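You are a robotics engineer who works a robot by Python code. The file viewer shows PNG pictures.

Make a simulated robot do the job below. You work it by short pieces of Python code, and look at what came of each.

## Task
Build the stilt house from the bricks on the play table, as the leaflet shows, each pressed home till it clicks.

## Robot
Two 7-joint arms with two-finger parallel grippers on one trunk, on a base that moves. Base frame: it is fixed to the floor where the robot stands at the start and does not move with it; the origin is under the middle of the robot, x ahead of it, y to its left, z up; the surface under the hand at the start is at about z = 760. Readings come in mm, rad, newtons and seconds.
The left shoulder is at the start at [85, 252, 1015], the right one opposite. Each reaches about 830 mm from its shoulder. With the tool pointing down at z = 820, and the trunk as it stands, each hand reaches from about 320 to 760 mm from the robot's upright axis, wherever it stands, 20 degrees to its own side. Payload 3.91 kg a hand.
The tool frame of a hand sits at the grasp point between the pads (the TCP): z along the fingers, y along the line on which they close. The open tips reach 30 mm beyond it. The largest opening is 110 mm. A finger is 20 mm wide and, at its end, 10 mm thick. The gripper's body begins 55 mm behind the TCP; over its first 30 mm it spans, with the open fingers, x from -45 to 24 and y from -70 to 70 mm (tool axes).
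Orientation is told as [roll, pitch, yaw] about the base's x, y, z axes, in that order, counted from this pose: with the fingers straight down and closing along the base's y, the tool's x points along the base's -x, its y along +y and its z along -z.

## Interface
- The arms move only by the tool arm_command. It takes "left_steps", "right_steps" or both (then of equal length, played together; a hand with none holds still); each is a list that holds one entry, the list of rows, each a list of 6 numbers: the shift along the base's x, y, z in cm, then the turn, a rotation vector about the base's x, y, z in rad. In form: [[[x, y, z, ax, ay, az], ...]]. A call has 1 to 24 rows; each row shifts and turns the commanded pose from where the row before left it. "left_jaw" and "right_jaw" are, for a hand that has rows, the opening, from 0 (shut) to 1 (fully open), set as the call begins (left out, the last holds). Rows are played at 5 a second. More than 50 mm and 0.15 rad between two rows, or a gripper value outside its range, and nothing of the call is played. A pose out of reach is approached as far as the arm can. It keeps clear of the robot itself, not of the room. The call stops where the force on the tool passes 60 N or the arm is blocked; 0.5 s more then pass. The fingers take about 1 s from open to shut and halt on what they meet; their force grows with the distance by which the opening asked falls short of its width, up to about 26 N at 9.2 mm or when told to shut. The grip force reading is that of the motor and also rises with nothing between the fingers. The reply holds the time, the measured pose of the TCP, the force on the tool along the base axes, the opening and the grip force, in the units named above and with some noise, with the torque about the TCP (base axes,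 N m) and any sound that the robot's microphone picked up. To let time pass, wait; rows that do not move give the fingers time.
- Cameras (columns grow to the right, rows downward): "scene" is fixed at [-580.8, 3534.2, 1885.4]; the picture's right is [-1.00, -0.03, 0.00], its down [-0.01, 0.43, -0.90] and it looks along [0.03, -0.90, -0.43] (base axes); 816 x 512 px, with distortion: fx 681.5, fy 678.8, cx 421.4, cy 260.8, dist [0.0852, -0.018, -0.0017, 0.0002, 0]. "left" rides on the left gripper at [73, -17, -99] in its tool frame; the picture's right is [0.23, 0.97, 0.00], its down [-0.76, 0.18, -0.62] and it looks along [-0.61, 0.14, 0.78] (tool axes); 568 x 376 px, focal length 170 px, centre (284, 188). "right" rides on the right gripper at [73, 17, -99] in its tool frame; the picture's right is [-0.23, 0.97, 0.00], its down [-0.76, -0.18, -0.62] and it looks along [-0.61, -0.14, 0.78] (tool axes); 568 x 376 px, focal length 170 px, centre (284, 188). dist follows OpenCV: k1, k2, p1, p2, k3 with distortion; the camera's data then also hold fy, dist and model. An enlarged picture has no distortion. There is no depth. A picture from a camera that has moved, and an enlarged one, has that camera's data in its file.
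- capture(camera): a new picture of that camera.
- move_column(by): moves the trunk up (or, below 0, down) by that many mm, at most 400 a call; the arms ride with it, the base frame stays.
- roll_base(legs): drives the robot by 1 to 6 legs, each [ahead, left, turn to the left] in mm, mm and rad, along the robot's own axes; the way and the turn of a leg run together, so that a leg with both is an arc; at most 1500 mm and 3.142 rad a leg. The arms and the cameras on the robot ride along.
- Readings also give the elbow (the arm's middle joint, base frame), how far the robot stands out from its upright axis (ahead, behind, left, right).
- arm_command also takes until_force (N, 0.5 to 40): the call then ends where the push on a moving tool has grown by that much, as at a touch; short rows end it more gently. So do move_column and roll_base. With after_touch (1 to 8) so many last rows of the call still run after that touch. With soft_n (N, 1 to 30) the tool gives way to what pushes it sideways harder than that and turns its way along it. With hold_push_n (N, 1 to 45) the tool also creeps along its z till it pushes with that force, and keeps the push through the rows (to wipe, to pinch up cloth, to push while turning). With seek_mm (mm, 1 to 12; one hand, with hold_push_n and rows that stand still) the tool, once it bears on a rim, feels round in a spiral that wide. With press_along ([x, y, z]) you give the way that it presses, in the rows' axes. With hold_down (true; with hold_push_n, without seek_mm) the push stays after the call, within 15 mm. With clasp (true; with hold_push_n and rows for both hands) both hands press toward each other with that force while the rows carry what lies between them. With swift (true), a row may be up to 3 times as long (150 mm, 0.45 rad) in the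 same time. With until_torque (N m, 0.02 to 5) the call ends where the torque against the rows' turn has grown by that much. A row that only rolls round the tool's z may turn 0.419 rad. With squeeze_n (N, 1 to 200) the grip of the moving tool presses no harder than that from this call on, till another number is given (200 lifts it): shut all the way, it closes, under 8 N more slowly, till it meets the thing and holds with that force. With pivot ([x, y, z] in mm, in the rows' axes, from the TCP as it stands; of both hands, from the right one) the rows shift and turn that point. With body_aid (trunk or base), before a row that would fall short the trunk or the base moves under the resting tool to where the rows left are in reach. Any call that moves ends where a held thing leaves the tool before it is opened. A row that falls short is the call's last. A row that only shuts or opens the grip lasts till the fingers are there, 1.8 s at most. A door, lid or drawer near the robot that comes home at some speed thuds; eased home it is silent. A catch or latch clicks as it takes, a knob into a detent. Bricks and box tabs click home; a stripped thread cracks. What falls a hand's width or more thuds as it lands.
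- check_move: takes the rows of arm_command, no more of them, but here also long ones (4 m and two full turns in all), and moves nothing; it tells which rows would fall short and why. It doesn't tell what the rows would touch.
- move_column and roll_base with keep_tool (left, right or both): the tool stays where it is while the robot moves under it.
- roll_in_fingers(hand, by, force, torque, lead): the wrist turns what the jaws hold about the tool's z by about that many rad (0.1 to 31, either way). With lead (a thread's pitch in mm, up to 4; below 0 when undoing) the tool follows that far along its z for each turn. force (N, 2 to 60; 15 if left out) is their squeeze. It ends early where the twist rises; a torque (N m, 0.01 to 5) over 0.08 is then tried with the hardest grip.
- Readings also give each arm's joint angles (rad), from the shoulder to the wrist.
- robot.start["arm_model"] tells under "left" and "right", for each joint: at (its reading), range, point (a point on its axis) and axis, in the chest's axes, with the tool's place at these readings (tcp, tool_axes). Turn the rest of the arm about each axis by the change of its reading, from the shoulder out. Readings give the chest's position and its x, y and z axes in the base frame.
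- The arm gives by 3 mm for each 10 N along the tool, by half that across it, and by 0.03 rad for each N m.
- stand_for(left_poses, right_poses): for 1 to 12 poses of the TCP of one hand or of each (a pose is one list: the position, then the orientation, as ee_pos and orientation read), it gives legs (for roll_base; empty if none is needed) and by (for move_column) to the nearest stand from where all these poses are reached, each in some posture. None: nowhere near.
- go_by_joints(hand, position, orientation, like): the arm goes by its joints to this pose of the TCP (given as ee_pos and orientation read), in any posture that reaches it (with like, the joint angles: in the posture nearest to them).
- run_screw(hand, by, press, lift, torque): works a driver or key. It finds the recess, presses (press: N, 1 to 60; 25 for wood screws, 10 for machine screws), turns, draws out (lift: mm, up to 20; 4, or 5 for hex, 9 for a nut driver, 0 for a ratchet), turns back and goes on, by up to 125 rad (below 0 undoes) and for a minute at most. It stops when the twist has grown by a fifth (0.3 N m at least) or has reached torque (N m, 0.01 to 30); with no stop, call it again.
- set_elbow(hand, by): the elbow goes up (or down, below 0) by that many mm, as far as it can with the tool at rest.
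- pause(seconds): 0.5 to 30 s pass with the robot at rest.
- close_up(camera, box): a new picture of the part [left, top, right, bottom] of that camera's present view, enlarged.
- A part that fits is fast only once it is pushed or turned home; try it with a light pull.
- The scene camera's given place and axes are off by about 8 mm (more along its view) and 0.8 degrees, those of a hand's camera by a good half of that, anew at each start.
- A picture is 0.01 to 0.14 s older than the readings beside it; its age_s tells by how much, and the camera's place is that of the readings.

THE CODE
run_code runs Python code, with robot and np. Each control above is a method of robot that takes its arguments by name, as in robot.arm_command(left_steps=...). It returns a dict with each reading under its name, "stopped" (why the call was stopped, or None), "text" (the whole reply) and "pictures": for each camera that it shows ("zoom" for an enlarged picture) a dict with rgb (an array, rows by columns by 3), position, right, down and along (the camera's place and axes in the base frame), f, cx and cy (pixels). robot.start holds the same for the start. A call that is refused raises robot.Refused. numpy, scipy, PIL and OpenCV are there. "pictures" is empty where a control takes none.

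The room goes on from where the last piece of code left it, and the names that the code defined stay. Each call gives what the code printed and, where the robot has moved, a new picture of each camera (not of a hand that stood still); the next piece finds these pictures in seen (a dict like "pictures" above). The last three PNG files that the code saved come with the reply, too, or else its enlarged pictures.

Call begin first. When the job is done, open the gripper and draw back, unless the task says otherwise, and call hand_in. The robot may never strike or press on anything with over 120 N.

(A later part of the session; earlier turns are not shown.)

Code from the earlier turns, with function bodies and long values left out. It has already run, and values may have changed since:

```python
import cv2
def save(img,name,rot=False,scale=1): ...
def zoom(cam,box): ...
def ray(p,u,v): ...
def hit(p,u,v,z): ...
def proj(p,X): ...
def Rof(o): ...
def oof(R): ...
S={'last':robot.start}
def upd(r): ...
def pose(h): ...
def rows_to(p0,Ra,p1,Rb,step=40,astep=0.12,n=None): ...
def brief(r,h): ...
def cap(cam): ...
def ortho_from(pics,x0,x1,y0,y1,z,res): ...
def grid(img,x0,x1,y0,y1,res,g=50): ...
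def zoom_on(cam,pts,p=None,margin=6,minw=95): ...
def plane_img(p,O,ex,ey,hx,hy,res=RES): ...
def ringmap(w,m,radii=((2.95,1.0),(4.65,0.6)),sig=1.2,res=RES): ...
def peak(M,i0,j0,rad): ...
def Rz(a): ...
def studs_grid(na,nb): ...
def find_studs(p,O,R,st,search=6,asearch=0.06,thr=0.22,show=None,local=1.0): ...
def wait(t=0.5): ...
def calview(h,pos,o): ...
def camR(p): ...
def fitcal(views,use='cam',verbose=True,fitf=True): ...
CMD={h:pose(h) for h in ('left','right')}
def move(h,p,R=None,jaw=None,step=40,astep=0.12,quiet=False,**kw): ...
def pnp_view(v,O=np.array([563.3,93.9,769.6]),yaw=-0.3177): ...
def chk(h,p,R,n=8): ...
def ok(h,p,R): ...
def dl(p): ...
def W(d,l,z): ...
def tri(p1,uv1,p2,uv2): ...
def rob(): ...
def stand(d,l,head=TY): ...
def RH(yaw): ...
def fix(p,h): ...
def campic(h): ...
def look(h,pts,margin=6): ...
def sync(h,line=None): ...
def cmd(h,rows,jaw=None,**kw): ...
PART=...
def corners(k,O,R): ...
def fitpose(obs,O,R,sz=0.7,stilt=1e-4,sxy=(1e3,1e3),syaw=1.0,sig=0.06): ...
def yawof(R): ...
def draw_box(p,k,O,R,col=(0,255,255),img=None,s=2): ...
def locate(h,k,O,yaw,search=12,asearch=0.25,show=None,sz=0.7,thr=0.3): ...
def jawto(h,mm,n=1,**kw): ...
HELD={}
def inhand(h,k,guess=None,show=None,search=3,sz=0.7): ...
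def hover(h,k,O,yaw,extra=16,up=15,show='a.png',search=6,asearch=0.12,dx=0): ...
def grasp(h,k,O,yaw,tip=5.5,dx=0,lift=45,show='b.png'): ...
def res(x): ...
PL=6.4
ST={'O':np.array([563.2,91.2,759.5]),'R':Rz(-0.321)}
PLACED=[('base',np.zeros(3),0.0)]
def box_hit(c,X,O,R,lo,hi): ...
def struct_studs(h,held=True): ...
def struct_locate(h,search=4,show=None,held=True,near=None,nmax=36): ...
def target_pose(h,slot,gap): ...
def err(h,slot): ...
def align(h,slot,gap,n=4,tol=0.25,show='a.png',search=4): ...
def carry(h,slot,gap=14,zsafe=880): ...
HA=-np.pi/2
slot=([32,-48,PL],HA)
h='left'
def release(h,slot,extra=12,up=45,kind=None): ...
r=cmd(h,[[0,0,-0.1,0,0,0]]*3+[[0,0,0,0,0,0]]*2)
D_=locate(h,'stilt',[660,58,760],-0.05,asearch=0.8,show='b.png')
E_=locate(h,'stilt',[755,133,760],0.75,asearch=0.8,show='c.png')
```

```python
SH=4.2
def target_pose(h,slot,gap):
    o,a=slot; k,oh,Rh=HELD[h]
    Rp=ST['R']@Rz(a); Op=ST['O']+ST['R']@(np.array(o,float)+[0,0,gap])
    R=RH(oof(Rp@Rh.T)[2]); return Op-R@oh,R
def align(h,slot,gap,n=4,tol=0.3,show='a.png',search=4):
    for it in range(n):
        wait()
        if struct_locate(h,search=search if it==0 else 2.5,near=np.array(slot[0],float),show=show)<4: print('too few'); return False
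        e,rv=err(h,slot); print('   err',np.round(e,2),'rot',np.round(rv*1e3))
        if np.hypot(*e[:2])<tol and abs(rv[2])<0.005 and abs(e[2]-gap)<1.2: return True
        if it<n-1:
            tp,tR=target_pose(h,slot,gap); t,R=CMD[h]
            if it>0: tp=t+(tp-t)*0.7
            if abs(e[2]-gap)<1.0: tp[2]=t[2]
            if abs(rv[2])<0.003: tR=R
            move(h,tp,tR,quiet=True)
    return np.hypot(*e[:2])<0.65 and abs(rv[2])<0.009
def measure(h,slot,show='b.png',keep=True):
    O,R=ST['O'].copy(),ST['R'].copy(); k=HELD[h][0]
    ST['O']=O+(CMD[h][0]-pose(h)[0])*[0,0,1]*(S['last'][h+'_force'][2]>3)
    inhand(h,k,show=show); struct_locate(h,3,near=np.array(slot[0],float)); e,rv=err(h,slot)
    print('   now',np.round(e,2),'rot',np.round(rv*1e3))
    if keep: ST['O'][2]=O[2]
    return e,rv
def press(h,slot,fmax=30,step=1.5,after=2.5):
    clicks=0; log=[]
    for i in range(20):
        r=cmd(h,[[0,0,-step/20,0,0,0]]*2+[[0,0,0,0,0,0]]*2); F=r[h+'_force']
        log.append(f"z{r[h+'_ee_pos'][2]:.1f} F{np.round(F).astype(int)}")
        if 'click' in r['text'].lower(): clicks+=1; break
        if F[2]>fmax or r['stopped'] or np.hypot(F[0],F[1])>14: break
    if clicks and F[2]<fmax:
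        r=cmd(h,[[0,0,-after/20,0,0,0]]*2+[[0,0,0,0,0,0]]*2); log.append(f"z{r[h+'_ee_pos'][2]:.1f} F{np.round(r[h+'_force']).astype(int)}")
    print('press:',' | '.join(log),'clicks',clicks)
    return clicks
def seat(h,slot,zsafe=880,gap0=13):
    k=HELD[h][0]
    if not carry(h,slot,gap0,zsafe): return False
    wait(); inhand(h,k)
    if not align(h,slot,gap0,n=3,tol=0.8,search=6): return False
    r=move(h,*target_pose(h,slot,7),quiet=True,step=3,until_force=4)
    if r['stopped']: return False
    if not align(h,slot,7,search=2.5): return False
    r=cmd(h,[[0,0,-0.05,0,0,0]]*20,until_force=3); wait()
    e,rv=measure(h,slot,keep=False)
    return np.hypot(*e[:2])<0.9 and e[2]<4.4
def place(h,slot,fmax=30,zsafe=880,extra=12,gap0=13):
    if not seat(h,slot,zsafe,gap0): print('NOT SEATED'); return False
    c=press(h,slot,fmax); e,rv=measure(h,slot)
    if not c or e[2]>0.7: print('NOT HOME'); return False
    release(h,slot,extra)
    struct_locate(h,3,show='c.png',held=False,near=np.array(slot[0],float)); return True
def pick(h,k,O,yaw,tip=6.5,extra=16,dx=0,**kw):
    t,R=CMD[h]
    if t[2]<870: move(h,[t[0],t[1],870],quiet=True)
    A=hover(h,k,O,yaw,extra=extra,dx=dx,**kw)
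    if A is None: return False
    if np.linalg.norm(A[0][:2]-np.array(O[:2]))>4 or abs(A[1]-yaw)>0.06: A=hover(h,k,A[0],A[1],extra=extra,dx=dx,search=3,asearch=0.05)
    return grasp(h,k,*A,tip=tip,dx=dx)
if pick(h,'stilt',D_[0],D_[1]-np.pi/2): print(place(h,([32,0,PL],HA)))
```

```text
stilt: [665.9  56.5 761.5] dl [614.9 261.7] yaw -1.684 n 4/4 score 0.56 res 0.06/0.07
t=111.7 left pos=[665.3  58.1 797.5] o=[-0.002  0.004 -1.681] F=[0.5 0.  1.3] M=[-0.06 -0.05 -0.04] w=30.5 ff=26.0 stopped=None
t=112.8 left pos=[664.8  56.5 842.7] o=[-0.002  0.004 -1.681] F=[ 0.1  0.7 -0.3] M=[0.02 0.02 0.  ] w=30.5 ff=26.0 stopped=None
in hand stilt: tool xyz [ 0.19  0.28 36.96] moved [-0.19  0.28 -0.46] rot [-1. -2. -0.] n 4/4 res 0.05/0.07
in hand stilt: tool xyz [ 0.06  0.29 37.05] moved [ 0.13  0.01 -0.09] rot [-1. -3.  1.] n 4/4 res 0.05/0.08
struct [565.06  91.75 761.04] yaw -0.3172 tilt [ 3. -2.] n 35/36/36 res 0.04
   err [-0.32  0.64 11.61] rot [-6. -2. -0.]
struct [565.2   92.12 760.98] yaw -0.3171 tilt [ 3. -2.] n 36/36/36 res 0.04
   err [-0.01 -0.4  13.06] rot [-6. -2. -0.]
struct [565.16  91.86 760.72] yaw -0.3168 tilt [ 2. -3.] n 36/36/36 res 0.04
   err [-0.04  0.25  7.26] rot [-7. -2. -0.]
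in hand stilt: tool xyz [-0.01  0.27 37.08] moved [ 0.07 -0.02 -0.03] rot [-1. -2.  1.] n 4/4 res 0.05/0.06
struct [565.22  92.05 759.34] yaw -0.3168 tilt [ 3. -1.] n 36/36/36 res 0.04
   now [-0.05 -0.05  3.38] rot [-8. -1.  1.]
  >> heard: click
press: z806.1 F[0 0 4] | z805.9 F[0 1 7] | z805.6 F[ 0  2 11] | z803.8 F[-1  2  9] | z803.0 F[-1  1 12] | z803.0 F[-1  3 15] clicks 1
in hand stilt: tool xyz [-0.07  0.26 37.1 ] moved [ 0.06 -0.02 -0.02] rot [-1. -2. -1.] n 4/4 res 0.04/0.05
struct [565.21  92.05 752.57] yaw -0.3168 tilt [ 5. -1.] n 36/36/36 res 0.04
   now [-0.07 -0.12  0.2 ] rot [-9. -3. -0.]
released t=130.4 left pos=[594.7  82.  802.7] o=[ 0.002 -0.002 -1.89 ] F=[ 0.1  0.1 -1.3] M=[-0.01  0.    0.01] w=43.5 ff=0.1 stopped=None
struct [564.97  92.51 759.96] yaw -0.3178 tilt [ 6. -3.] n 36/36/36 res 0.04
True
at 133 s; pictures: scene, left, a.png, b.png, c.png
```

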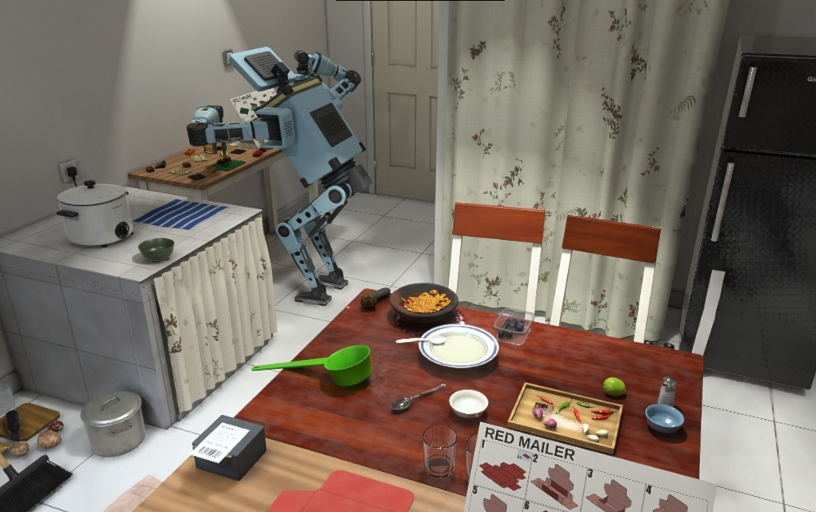

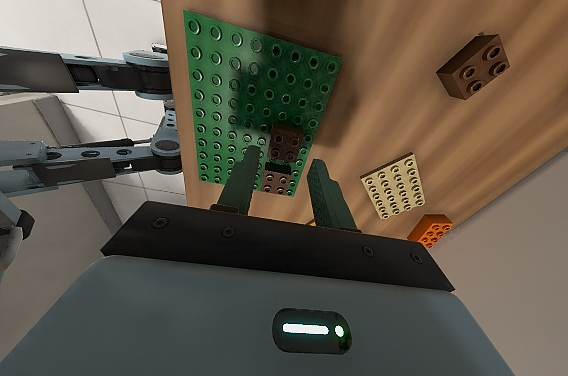

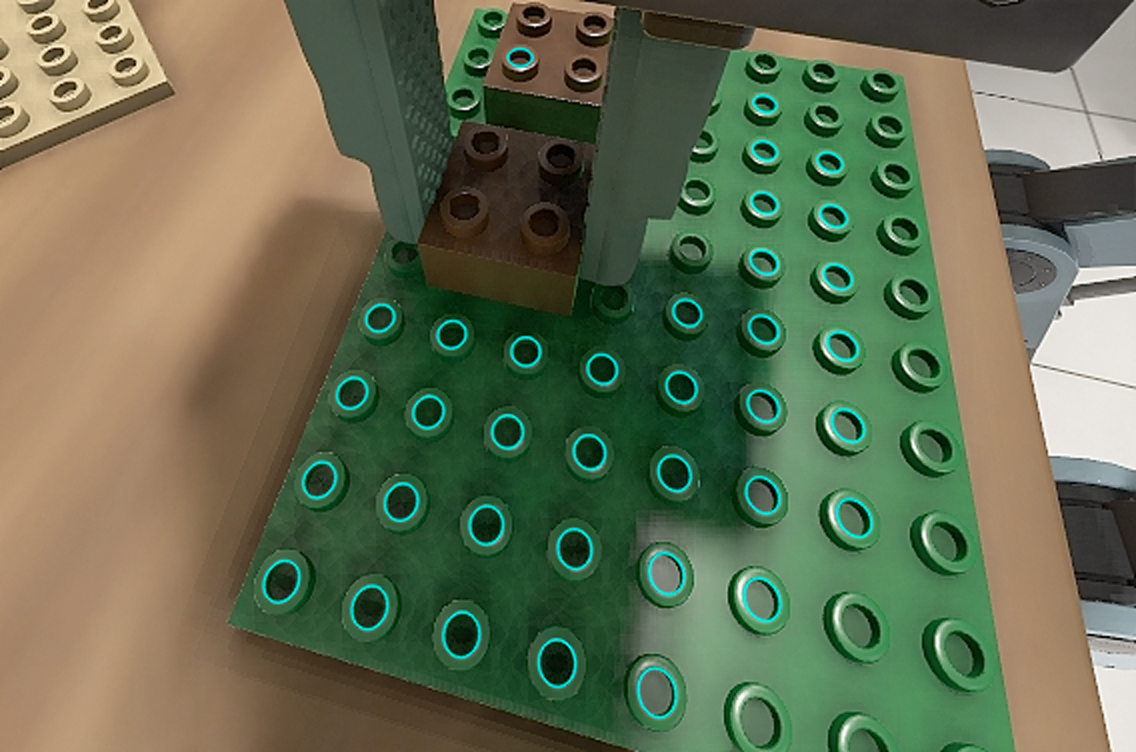

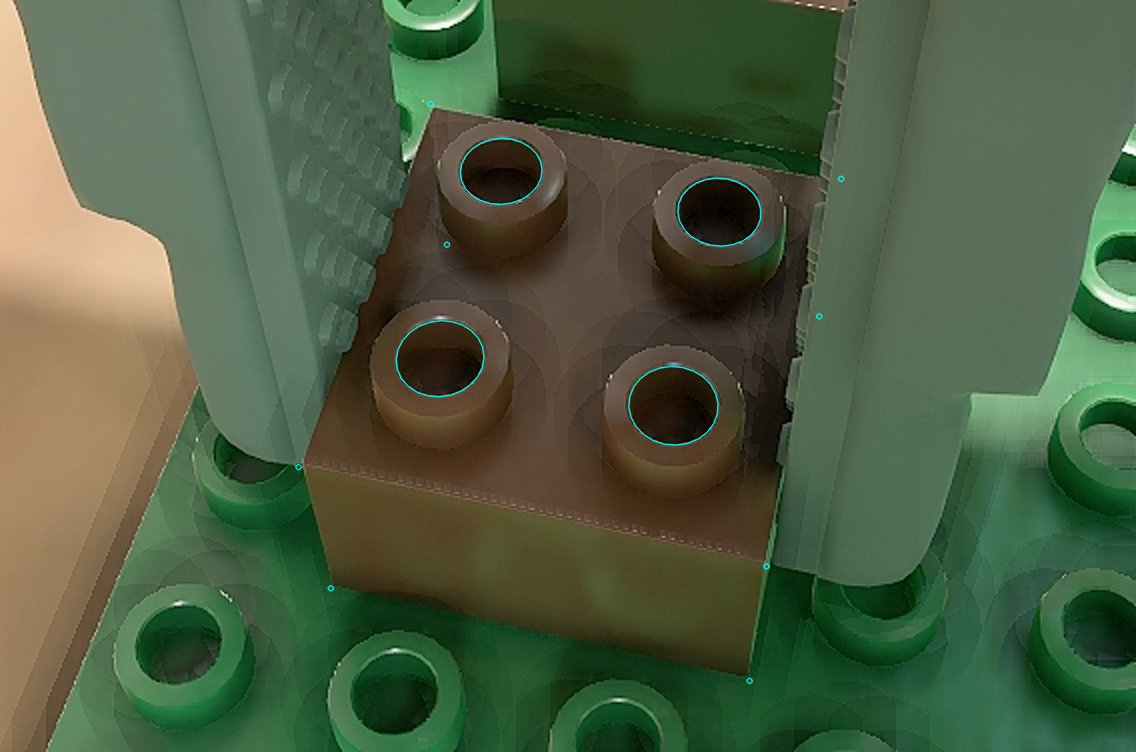

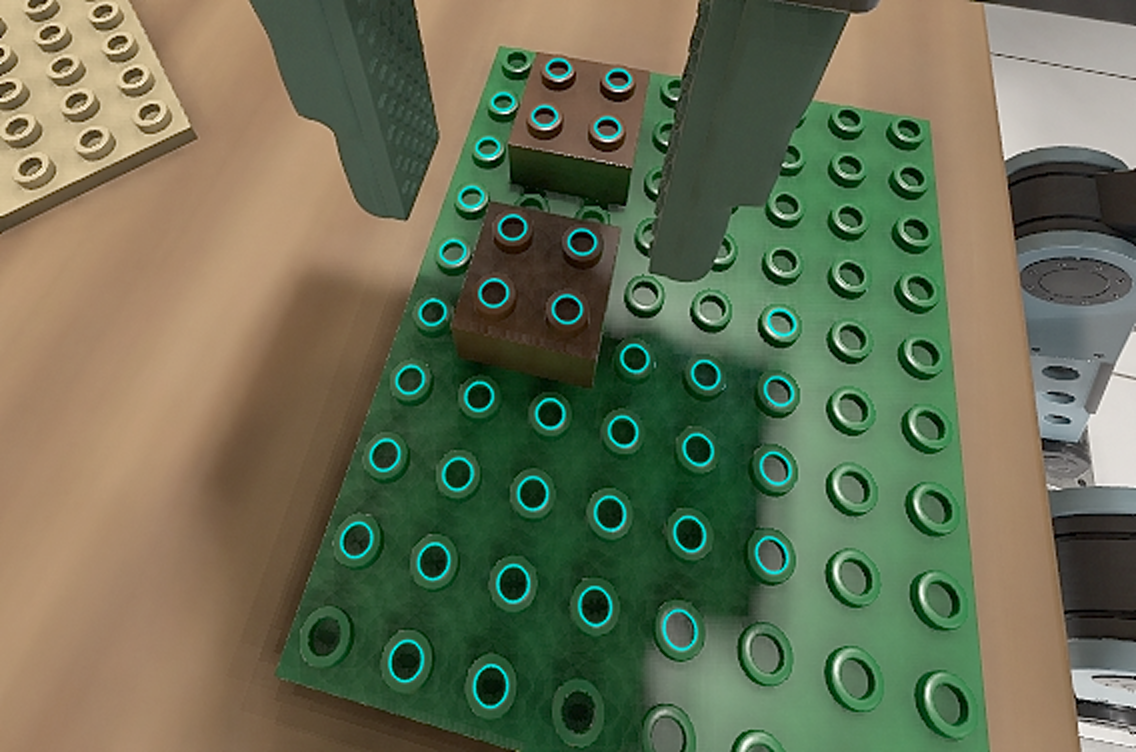

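```python
if pick(h,'stilt',E_[0],E_[1]-np.pi/2): print(place(h,([32,48,PL],HA)))
```

```text
stilt: [760.4 131.2 759.9] dl [681.3 362.2] yaw -0.762 n 4/4 score 0.59 res 0.04/0.05
t=140.3 left pos=[759.1 131.4 795.6] o=[ 0.     0.    -0.757] F=[ 0.1  0.1 -0.5] M=[ 0.   -0.03  0.02] w=30.6 ff=26.0 stopped=None
t=141.3 left pos=[759.4 131.9 842.1] o=[-0.002  0.    -0.757] F=[0.  0.3 0.5] M=[ 0.02 -0.03  0.01] w=30.6 ff=26.1 stopped=None
in hand stilt: tool xyz [ 0.18  0.4  36.45] moved [-0.18  0.4   0.05] rot [ 0. -3. -3.] n 4/4 res 0.06/0.07
in hand stilt: tool xyz [ 0.22  0.34 36.39] moved [-0.04 -0.06  0.06] rot [-1. -2.  3.] n 4/4 res 0.04/0.04
struct [564.26  92.07 760.12] yaw -0.3227 tilt [4. 4.] n 28/28/28 res 0.04
   err [ 0.32  0.73 13.05] rot [ 0. -2.  8.]
struct [564.72  91.47 760.12] yaw -0.3225 tilt [4. 4.] n 28/28/28 res 0.05
   err [-0.64  0.42 13.07] rot [ 0. -3. -0.]
struct [565.26  91.85 759.81] yaw -0.3223 tilt [4. 3.] n 25/25/25 res 0.04
   err [-0.37 -0.54  7.29] rot [-0. -2. -0.]
struct [564.77  92.2  759.84] yaw -0.3220 tilt [4. 4.] n 25/25/25 res 0.04
   err [ 0.59 -0.2   7.27] rot [ 0. -2. -1.]
struct [565.04  92.   759.87] yaw -0.3222 tilt [4. 4.] n 25/25/25 res 0.04
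   err [-0.15  0.05  7.24] rot [ 0. -2. -0.]
in hand stilt: tool xyz [ 0.19  0.32 36.37] moved [ 0.02 -0.02  0.02] rot [-0. -2. -1.] n 4/4 res 0.03/0.05
struct [565.04  92.19 759.19] yaw -0.3200 tilt [4. 3.] n 24/24/24 res 0.05
   now [ 0.02 -0.14  3.3 ] rot [-2. -3. -2.]
  >> heard: click
press: z805.0 F[0 1 3] | z805.0 F[-1  0  6] | z804.7 F[-1  2 10] | z804.8 F[-1  1 10] | z803.6 F[ 0  1 10] | z803.5 F[-1  2 12] | z803.5 F[ 0  2 18] clicks 1
in hand stilt: tool xyz [ 0.15  0.32 36.38] moved [ 0.05  0.   -0.01] rot [-0. -1.  1.] n 4/4 res 0.03/0.05
struct [565.03  92.23 750.88] yaw -0.3199 tilt [4. 1.] n 24/24/24 res 0.04
   now [ 0.05 -0.22  0.07] rot [-4. -4. -1.]
released t=162.9 left pos=[608.8 128.7 804. ] o=[ 0.002  0.006 -1.89 ] F=[ 1.1  1.  -0.8] M=[-0.03  0.02 -0.02] w=44.6 ff=0.0 stopped=None
struct [564.77  92.75 759.55] yaw -0.3205 tilt [5. 4.] n 36/36/36 res 0.06
True
at 165 s; pictures: scene, left, a.png, b.png, c.png
```

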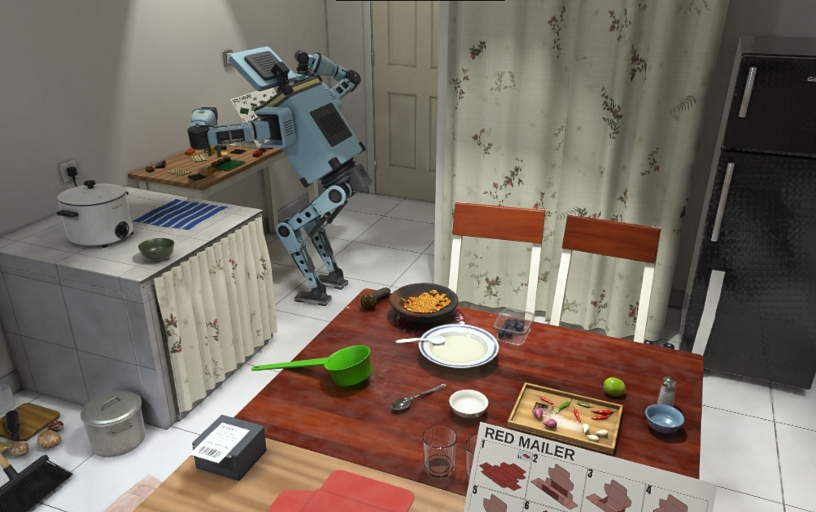

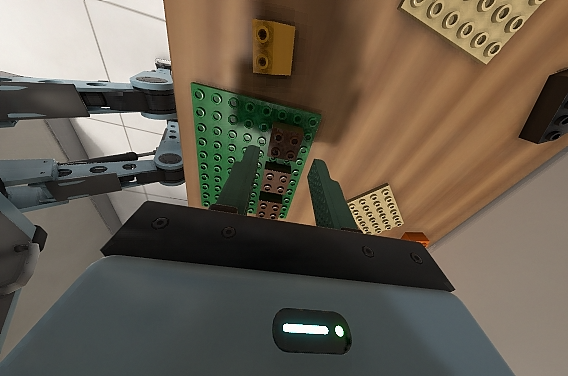

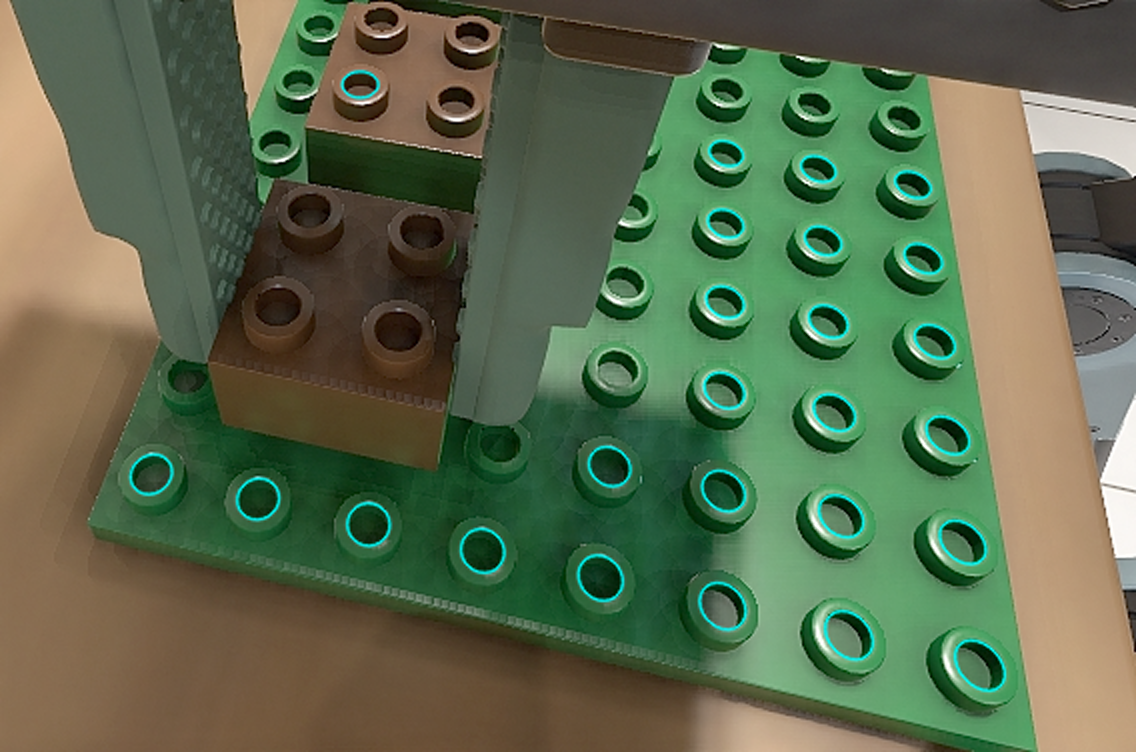

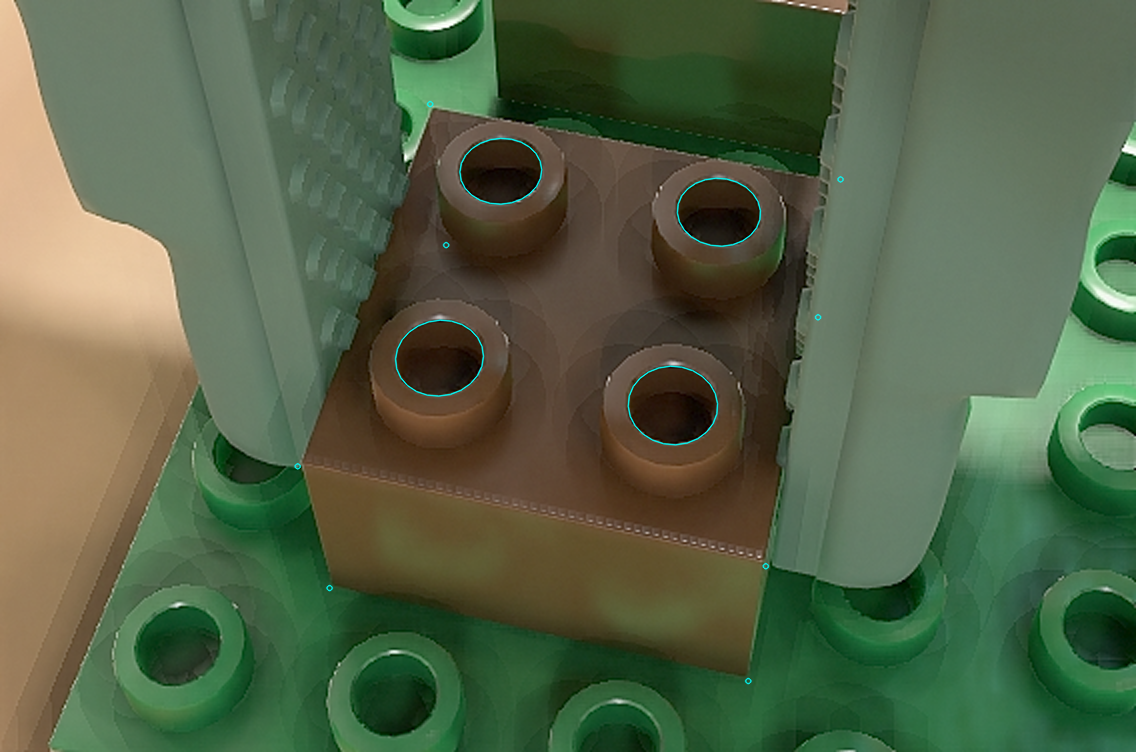

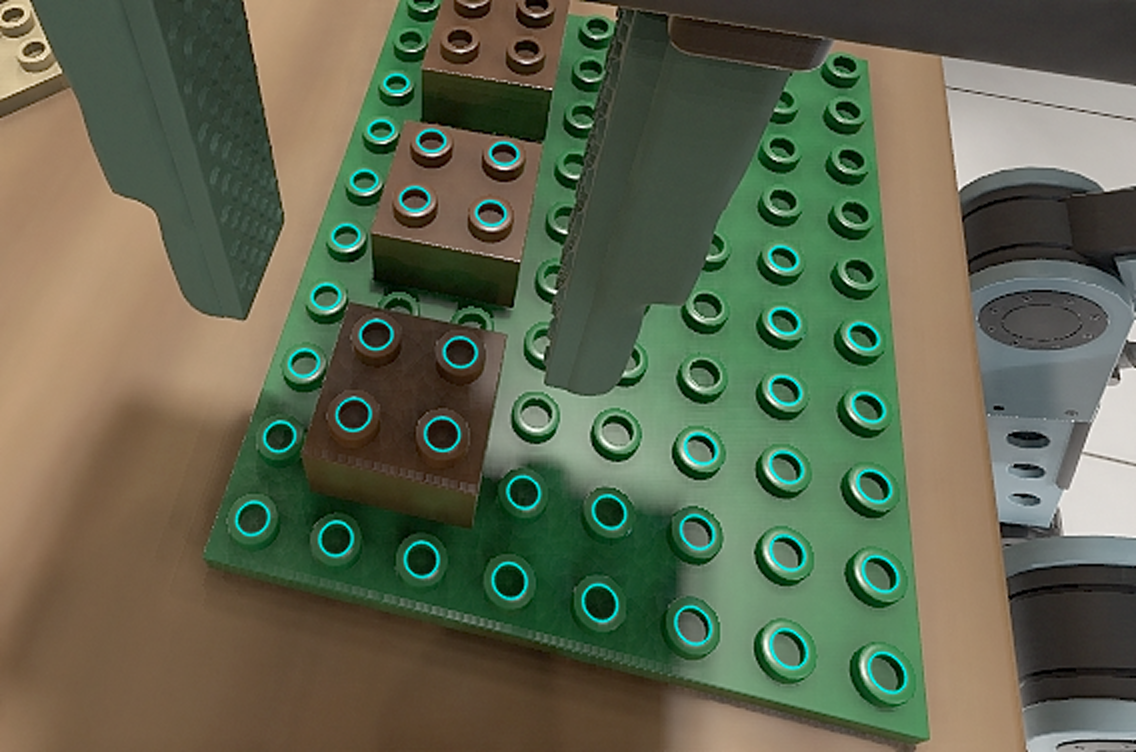

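```python
move(h,W(480,200,900),RH(-0.9),jaw=0.7,quiet=True)
stand(60,-30)
tp=W(470,10,890)
if ok(h,tp,RH(-0.9)): move(h,tp,RH(-0.9)); wait()
B_=locate(h,'stilt',[435,-172,760],-0.2,asearch=0.8,show='a.png')
C_=locate(h,'stilt',[407,-232,760],0.0,asearch=0.8,show='b.png')
R1_=locate(h,'brick',[447,-97,760],-0.2,asearch=0.3,show='c.png')
```

```text
stand [ 57.2 -33. ] -0.313 stopped None L [458.8  73.9 900.6] R [ 321.5 -433.1 1050.9]
t=170.8 left pos=[ 450.  -137.4  889.7] o=[ 0.002  0.003 -0.899] F=[-1.4  0.9 -0.8] M=[-0.02 -0.03  0.01] w=76.6 ff=0.2 stopped=None
stilt: [ 439.2 -176.5  760.1] dl [472.4 -30.5] yaw -0.213 n 4/4 score 0.51 res 0.01/0.02
stilt: [ 411.2 -235.5  759.6] dl [464.2 -95.3] yaw 0.086 n 3/4 score 0.50 res 0.09/0.10
brick: [448.1 -96.2 759.7] dl [455.7  48.6] yaw -0.180 n 8/8 score 0.62 res 0.03/0.05
at 171 s; pictures: scene, right, left, a.png, b.png, c.png
```

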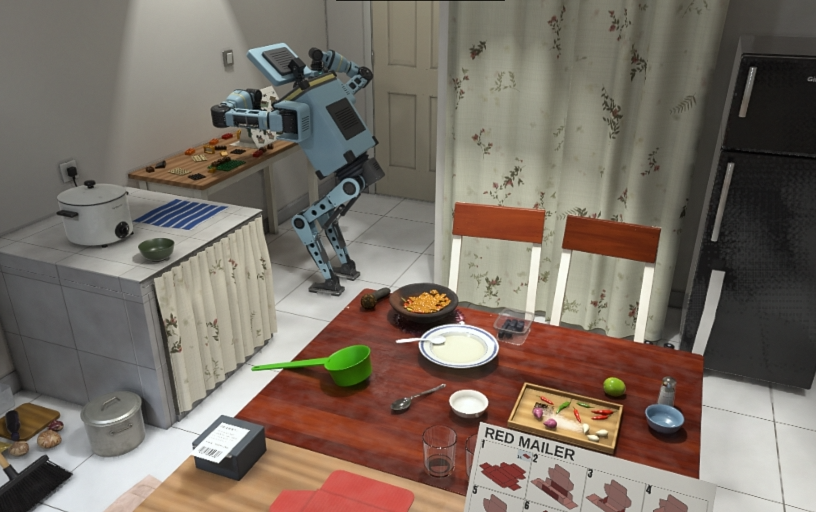

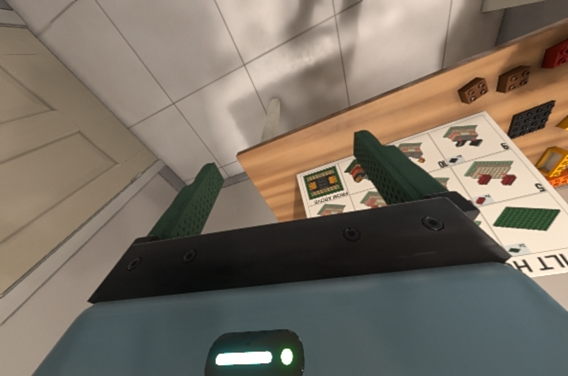

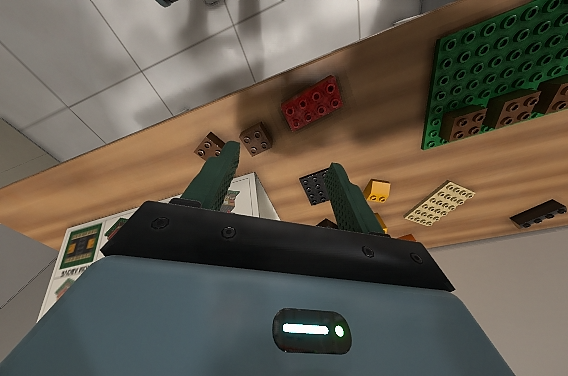

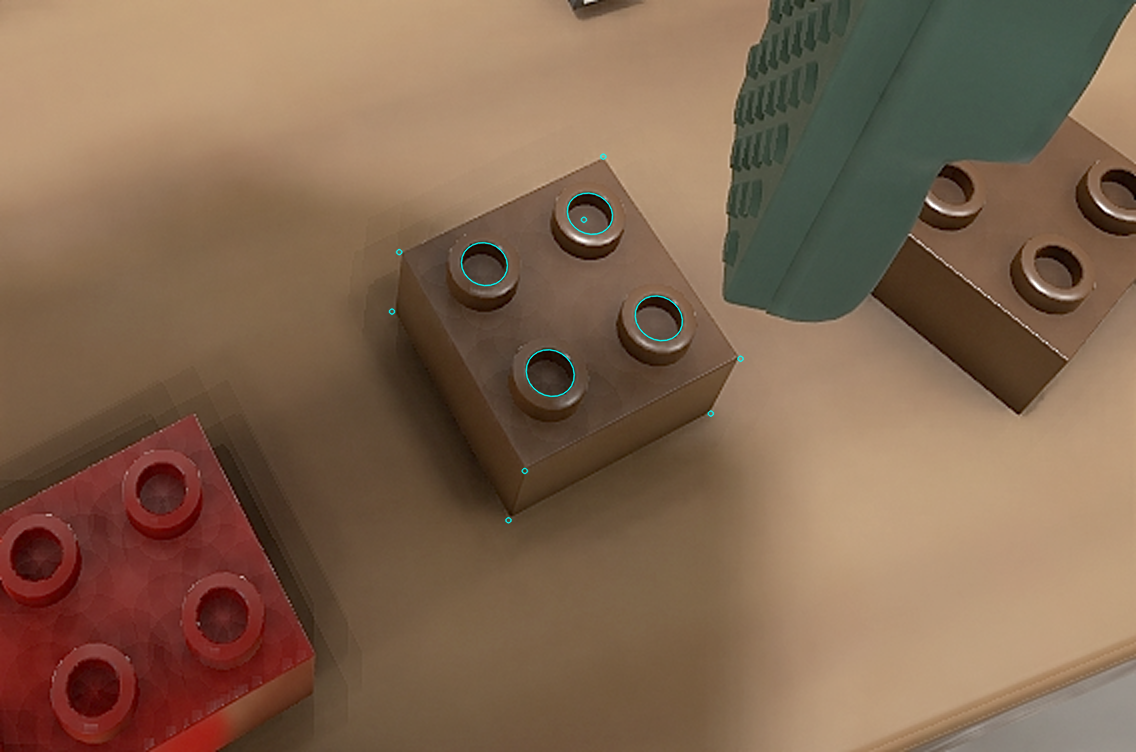

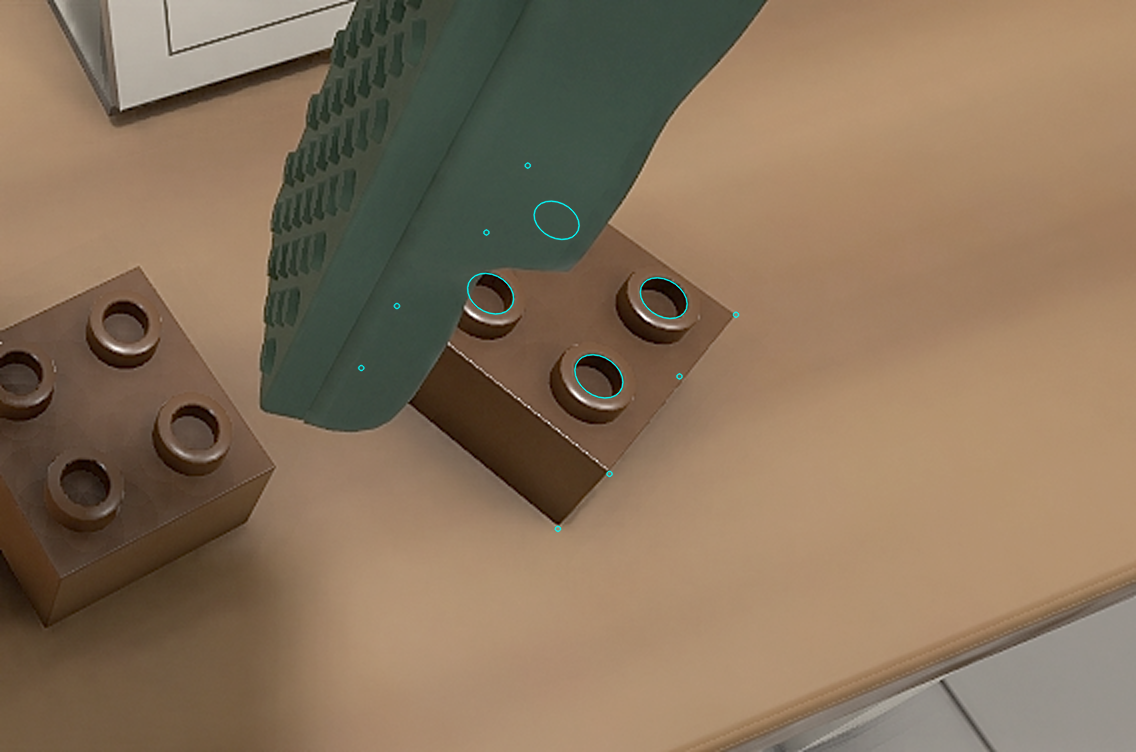

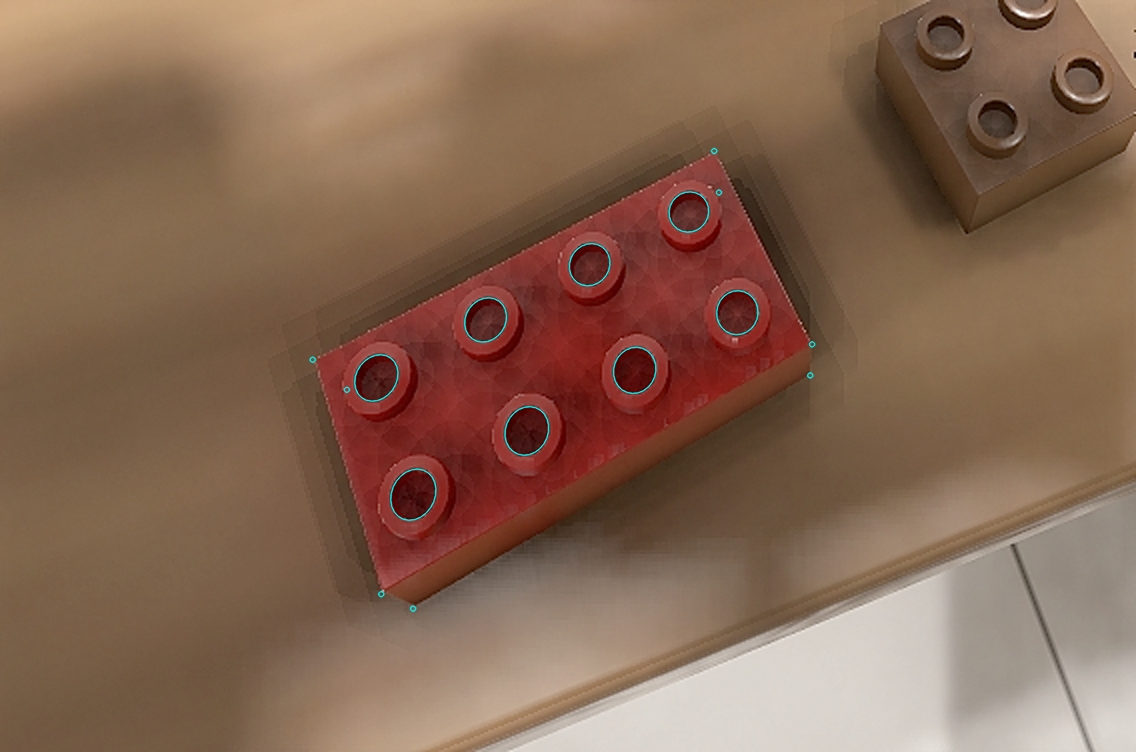

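```python
_save=save
PAN={}
def save(img,name,rot=False,scale=1):
    if name in('a.png','b.png','c.png'):
        a=np.asarray(img)
        if rot: a=a[::-1,::-1]
        s=min(568/a.shape[1],376/a.shape[0]); a=cv2.resize(np.ascontiguousarray(a),None,fx=s,fy=s,interpolation=cv2.INTER_AREA)
        t=np.zeros((376,568,3),np.uint8); t[:a.shape[0],:a.shape[1]]=a[:376,:568]; PAN[name]=t
        _save(np.hstack([PAN[k] for k in sorted(PAN)][-2:]),'panel.png')
    else: _save(img,name,rot,scale)
PAN.clear()
if pick(h,'stilt',B_[0],B_[1]-np.pi/2): print(place(h,([-32,-48,PL],HA)))
```

```text
stilt: [ 440.2 -176.1  759.4] dl [473.2 -29.7] yaw -1.786 n 4/4 score 0.59 res 0.03/0.04
t=177.9 left pos=[ 439.5 -176.2  795.8] o=[-0.001  0.    -1.786] F=[0.1 0.7 0.7] M=[-0.01  0.01  0.02] w=30.6 ff=25.5 stopped=None
t=179.0 left pos=[ 441.2 -177.1  840. ] o=[-0.001  0.    -1.786] F=[-0.6  0.4  0.7] M=[0.   0.03 0.03] w=30.6 ff=26.0 stopped=None
in hand stilt: tool xyz [-0.83  0.37 36.63] moved [ 0.83  0.37 -0.13] rot [-1. -1. -6.] n 4/4 res 0.03/0.04
in hand stilt: tool xyz [-0.74  0.34 36.5 ] moved [-0.09 -0.03  0.13] rot [-0. -2.  0.] n 4/4 res 0.04/0.06
struct [564.32  92.8  759.16] yaw -0.3178 tilt [4. 2.] n 36/36/36 res 0.06
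   err [ 0.29  0.3  13.63] rot [-0. -2. -3.]
struct [564.79  93.3  759.01] yaw -0.3154 tilt [4. 3.] n 36/36/36 res 0.05
   err [-0.41 -0.55  7.13] rot [ 0. -2. -2.]
struct [564.28  93.63 759.01] yaw -0.3156 tilt [5. 3.] n 36/36/36 res 0.06
   err [ 0.59 -0.18  7.09] rot [ 1. -2. -2.]
struct [563.97  93.93 759.07] yaw -0.3155 tilt [5. 3.] n 36/36/36 res 0.05
   err [ 0.56 -0.24  7.04] rot [ 1. -2. -2.]
struct [564.69  93.08 759.12] yaw -0.3153 tilt [4. 3.] n 36/36/36 res 0.05
   err [-0.78  0.53  7.03] rot [ 0. -2. -3.]
NOT SEATED
False
at 188 s; pictures: scene, left, panel.png
```

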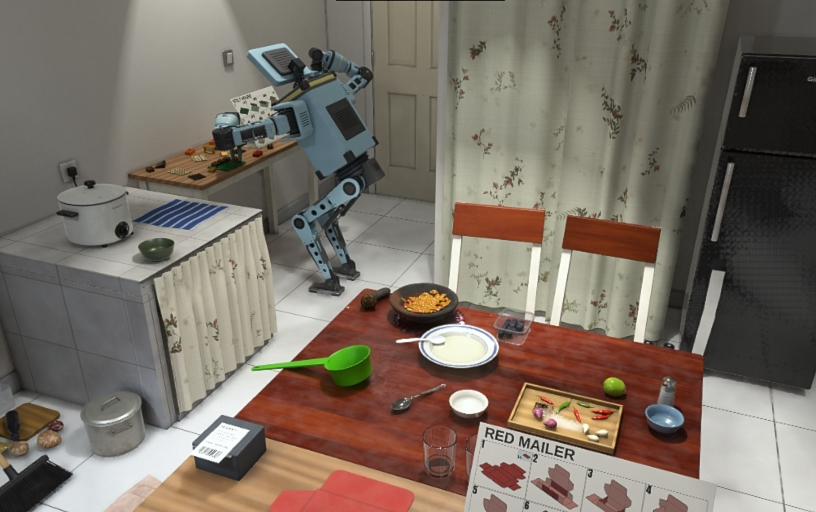

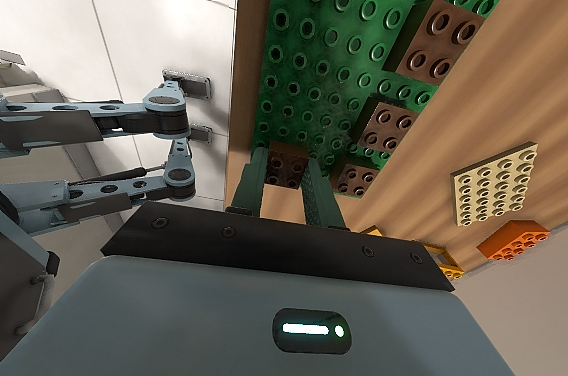

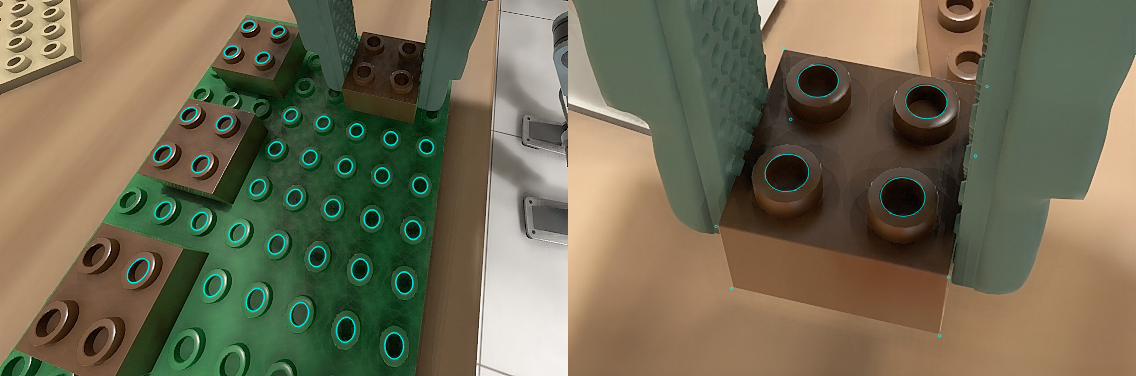

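```python
def align(h,slot,gap,n=7,tol=0.35,show='a.png',search=4):
    for it in range(n):
        wait()
        if struct_locate(h,search=search if it==0 else 2.5,near=np.array(slot[0],float),show=show,quiet=True)<4: print('too few'); return False
        e,rv=err(h,slot); print('   err',np.round(e,2),'rot',np.round(rv*1e3),S['sinfo'])
        if np.hypot(*e[:2])<tol+0.06*it and abs(rv[2])<0.005 and abs(e[2]-gap)<1.2: return True
        if it<n-1:
            tp,tR=target_pose(h,slot,gap); t,R=CMD[h]
            if np.hypot(*e[:2])<1.3: tp[:2]=(t+(tp-t)*0.5)[:2]
            if abs(e[2]-gap)<1.0: tp[2]=t[2]
            if abs(rv[2])<0.004: tR=R
            move(h,tp,tR,quiet=True)
    return np.hypot(*e[:2])<max(0.8,tol+0.4) and abs(rv[2])<0.009
import io,contextlib
_sl=struct_locate
def struct_locate(h,*a,quiet=False,**k):
    b=io.StringIO()
    with contextlib.redirect_stdout(b): n=_sl(h,*a,**k)
    s=b.getvalue().strip(); S['sinfo']=s[s.find(' n '):]
    if not quiet: print(s)
    return n
def finish(h,slot,fmax=30,extra=12):
    if not align(h,slot,7,search=2.5): print('NOT ALIGNED'); return False
    r=cmd(h,[[0,0,-0.05,0,0,0]]*20,until_force=3); wait()
    e,rv=measure(h,slot,keep=False)
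    if not(np.hypot(*e[:2])<0.9 and e[2]<4.4): print('NOT SEATED'); return False
    c=press(h,slot,fmax); e,rv=measure(h,slot)
    if not c or e[2]>0.7: print('NOT HOME'); return False
    release(h,slot,extra)
    struct_locate(h,3,show='c.png',held=False,near=np.array(slot[0],float)); return True
def place(h,slot,fmax=30,zsafe=880,extra=12,gap0=13):
    k=HELD[h][0]
    if not carry(h,slot,gap0,zsafe): print('NO CARRY'); return False
    wait(); inhand(h,k)
    if not align(h,slot,gap0,n=4,tol=0.7,search=6): print('NOT ALIGNED 0'); return False
    t,R=CMD[h]; e,rv=err(h,slot)
    r=move(h,t-[0,0,e[2]-7],quiet=True,step=3,until_force=4)
    if r['stopped']: print('TOUCH'); return False
    return finish(h,slot,fmax,extra)
PAN.clear()
print(finish(h,([-32,-48,PL],HA)))
```

```text
err [-0.73  0.54  7.07] rot [-0. -2. -2.]  n 36/36/36 res 0.05
   err [0.23 0.88 7.02] rot [ 0. -2. -3.]  n 36/36/36 res 0.05
   err [ 0.56 -0.16  6.95] rot [ 1. -3. -3.]  n 36/36/36 res 0.05
   err [-0.49 -0.43  7.03] rot [-0. -1. -3.]  n 36/36/36 res 0.05
   err [ 0.54 -0.06  6.93] rot [ 0. -1. -3.]  n 36/36/36 res 0.05
in hand stilt: tool xyz [-0.77  0.33 36.49] moved [ 0.03 -0.01  0.01] rot [-0. -2.  1.] n 4/4 res 0.03/0.05
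struct [564.26  93.5  759.47] yaw -0.3167 tilt [3. 2.] n 36/36/36 res 0.06
   now [ 0.07 -0.19  3.22] rot [-2. -2. -1.]
  >> heard: click
press: z805.8 F[0 1 5] | z805.7 F[-1 -1  6] | z805.4 F[-2  0 10] | z802.7 F[ 0  1 10] | z803.7 F[-2 -2 10] | z803.6 F[-1  0 16] clicks 1
in hand stilt: tool xyz [-0.79  0.32 36.48] moved [ 0.02 -0.01  0.01] rot [-0. -1.  1.] n 4/4 res 0.03/0.04
struct [564.21  93.53 752.62] yaw -0.3160 tilt [5. 0.] n 36/36/36 res 0.05
   now [ 0.07 -0.18  0.05] rot [-4. -5. -1.]
released t=203.2 left pos=[520.   57.6 803.8] o=[ 0.006 -0.001 -1.887] F=[ 0.1  0.  -0.1] M=[0.   0.   0.03] w=43.9 ff=0.1 stopped=None
struct [564.32  93.09 759.5 ] yaw -0.3148 tilt [5. 1.] n 36/36/36 res 0.05
True
at 205 s; pictures: scene, left, panel.png
```

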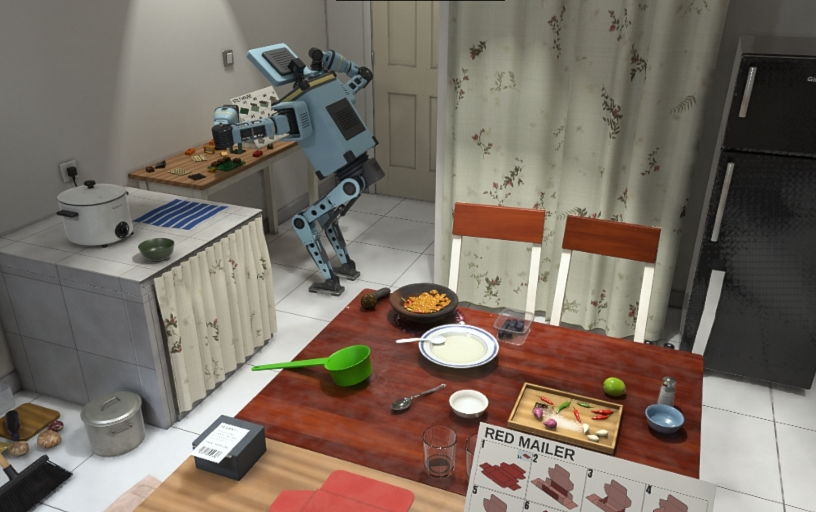

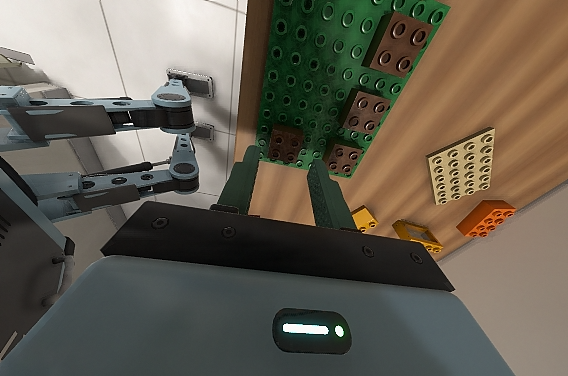

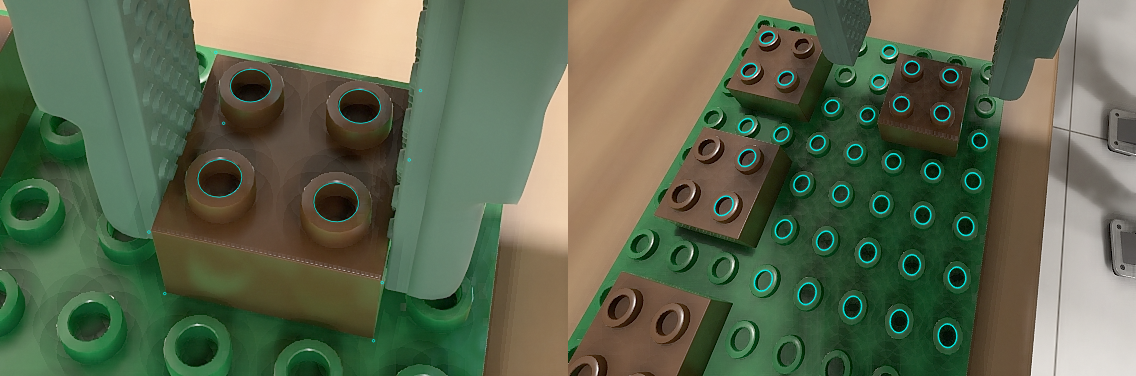

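```python
PAN.clear()
if pick(h,'stilt',C_[0],C_[1]-np.pi/2): print(place(h,([-32,0,PL],HA)))
```

```text
stilt: [ 410.5 -235.   760.2] dl [463.4 -95. ] yaw -1.487 n 4/4 score 0.56 res 0.04/0.05
t=212.6 left pos=[ 411.2 -236.2  794.8] o=[ 0.002  0.    -1.486] F=[-0.3 -0.2  0.9] M=[-0.01  0.    0.01] w=30.4 ff=25.9 stopped=None
t=213.5 left pos=[ 411.3 -235.5  841.5] o=[ 0.002  0.    -1.486] F=[-0.2  0.2 -0.6] M=[-0.01  0.04 -0.02] w=30.4 ff=25.8 stopped=None
in hand stilt: tool xyz [ 0.63  0.39 36.4 ] moved [-0.63  0.39  0.1 ] rot [-2. -2. -1.] n 4/4 res 0.06/0.07
in hand stilt: tool xyz [ 0.76  0.33 36.21] moved [-0.13 -0.06  0.19] rot [-1. -2.  1.] n 4/4 res 0.04/0.06
   err [ 0.79  0.16 14.05] rot [-4.  1.  6.]  n 34/34/34 res 0.05
   err [ 0.77  0.13 13.08] rot [-4.  1. -3.]  n 34/34/34 res 0.05
   err [-0.18 -0.2  13.05] rot [-4.  1. -3.]  n 34/34/34 res 0.05
   err [-0.25 -0.09  6.47] rot [-4.  2. -3.]  n 33/33/33 res 0.04
in hand stilt: tool xyz [ 0.75  0.3  36.19] moved [ 0.01 -0.03  0.02] rot [-0. -2.  0.] n 4/4 res 0.04/0.06
struct [563.54  93.36 759.49] yaw -0.3195 tilt [1. 0.] n 34/34/34 res 0.05
   now [ 0.07 -0.15  3.2 ] rot [-6.  2. -1.]
  >> heard: click
press: z805.3 F[-1  0  2] | z805.1 F[0 1 7] | z804.9 F[0 1 9] | z803.1 F[0 1 9] | z802.6 F[-1  2 10] | z802.6 F[-2  2 16] clicks 1
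in hand stilt: tool xyz [ 0.71  0.29 36.16] moved [ 0.04 -0.01  0.03] rot [-0. -2. -0.] n 4/4 res 0.03/0.05
struct [563.51  93.37 752.58] yaw -0.3200 tilt [3. 0.] n 32/32/32 res 0.05
   now [ 0.08 -0.2   0.07] rot [-7.  0. -0.]
released t=233.0 left pos=[533.6 101.6 802.8] o=[ 0.002  0.    -1.89 ] F=[-0.6 -0.4  0.4] M=[ 0.   -0.02 -0.01] w=44.9 ff=0.1 stopped=None
struct [563.36  93.07 759.85] yaw -0.3204 tilt [ 4. -1.] n 36/36/36 res 0.04
True
at 235 s; pictures: scene, left, panel.png
```

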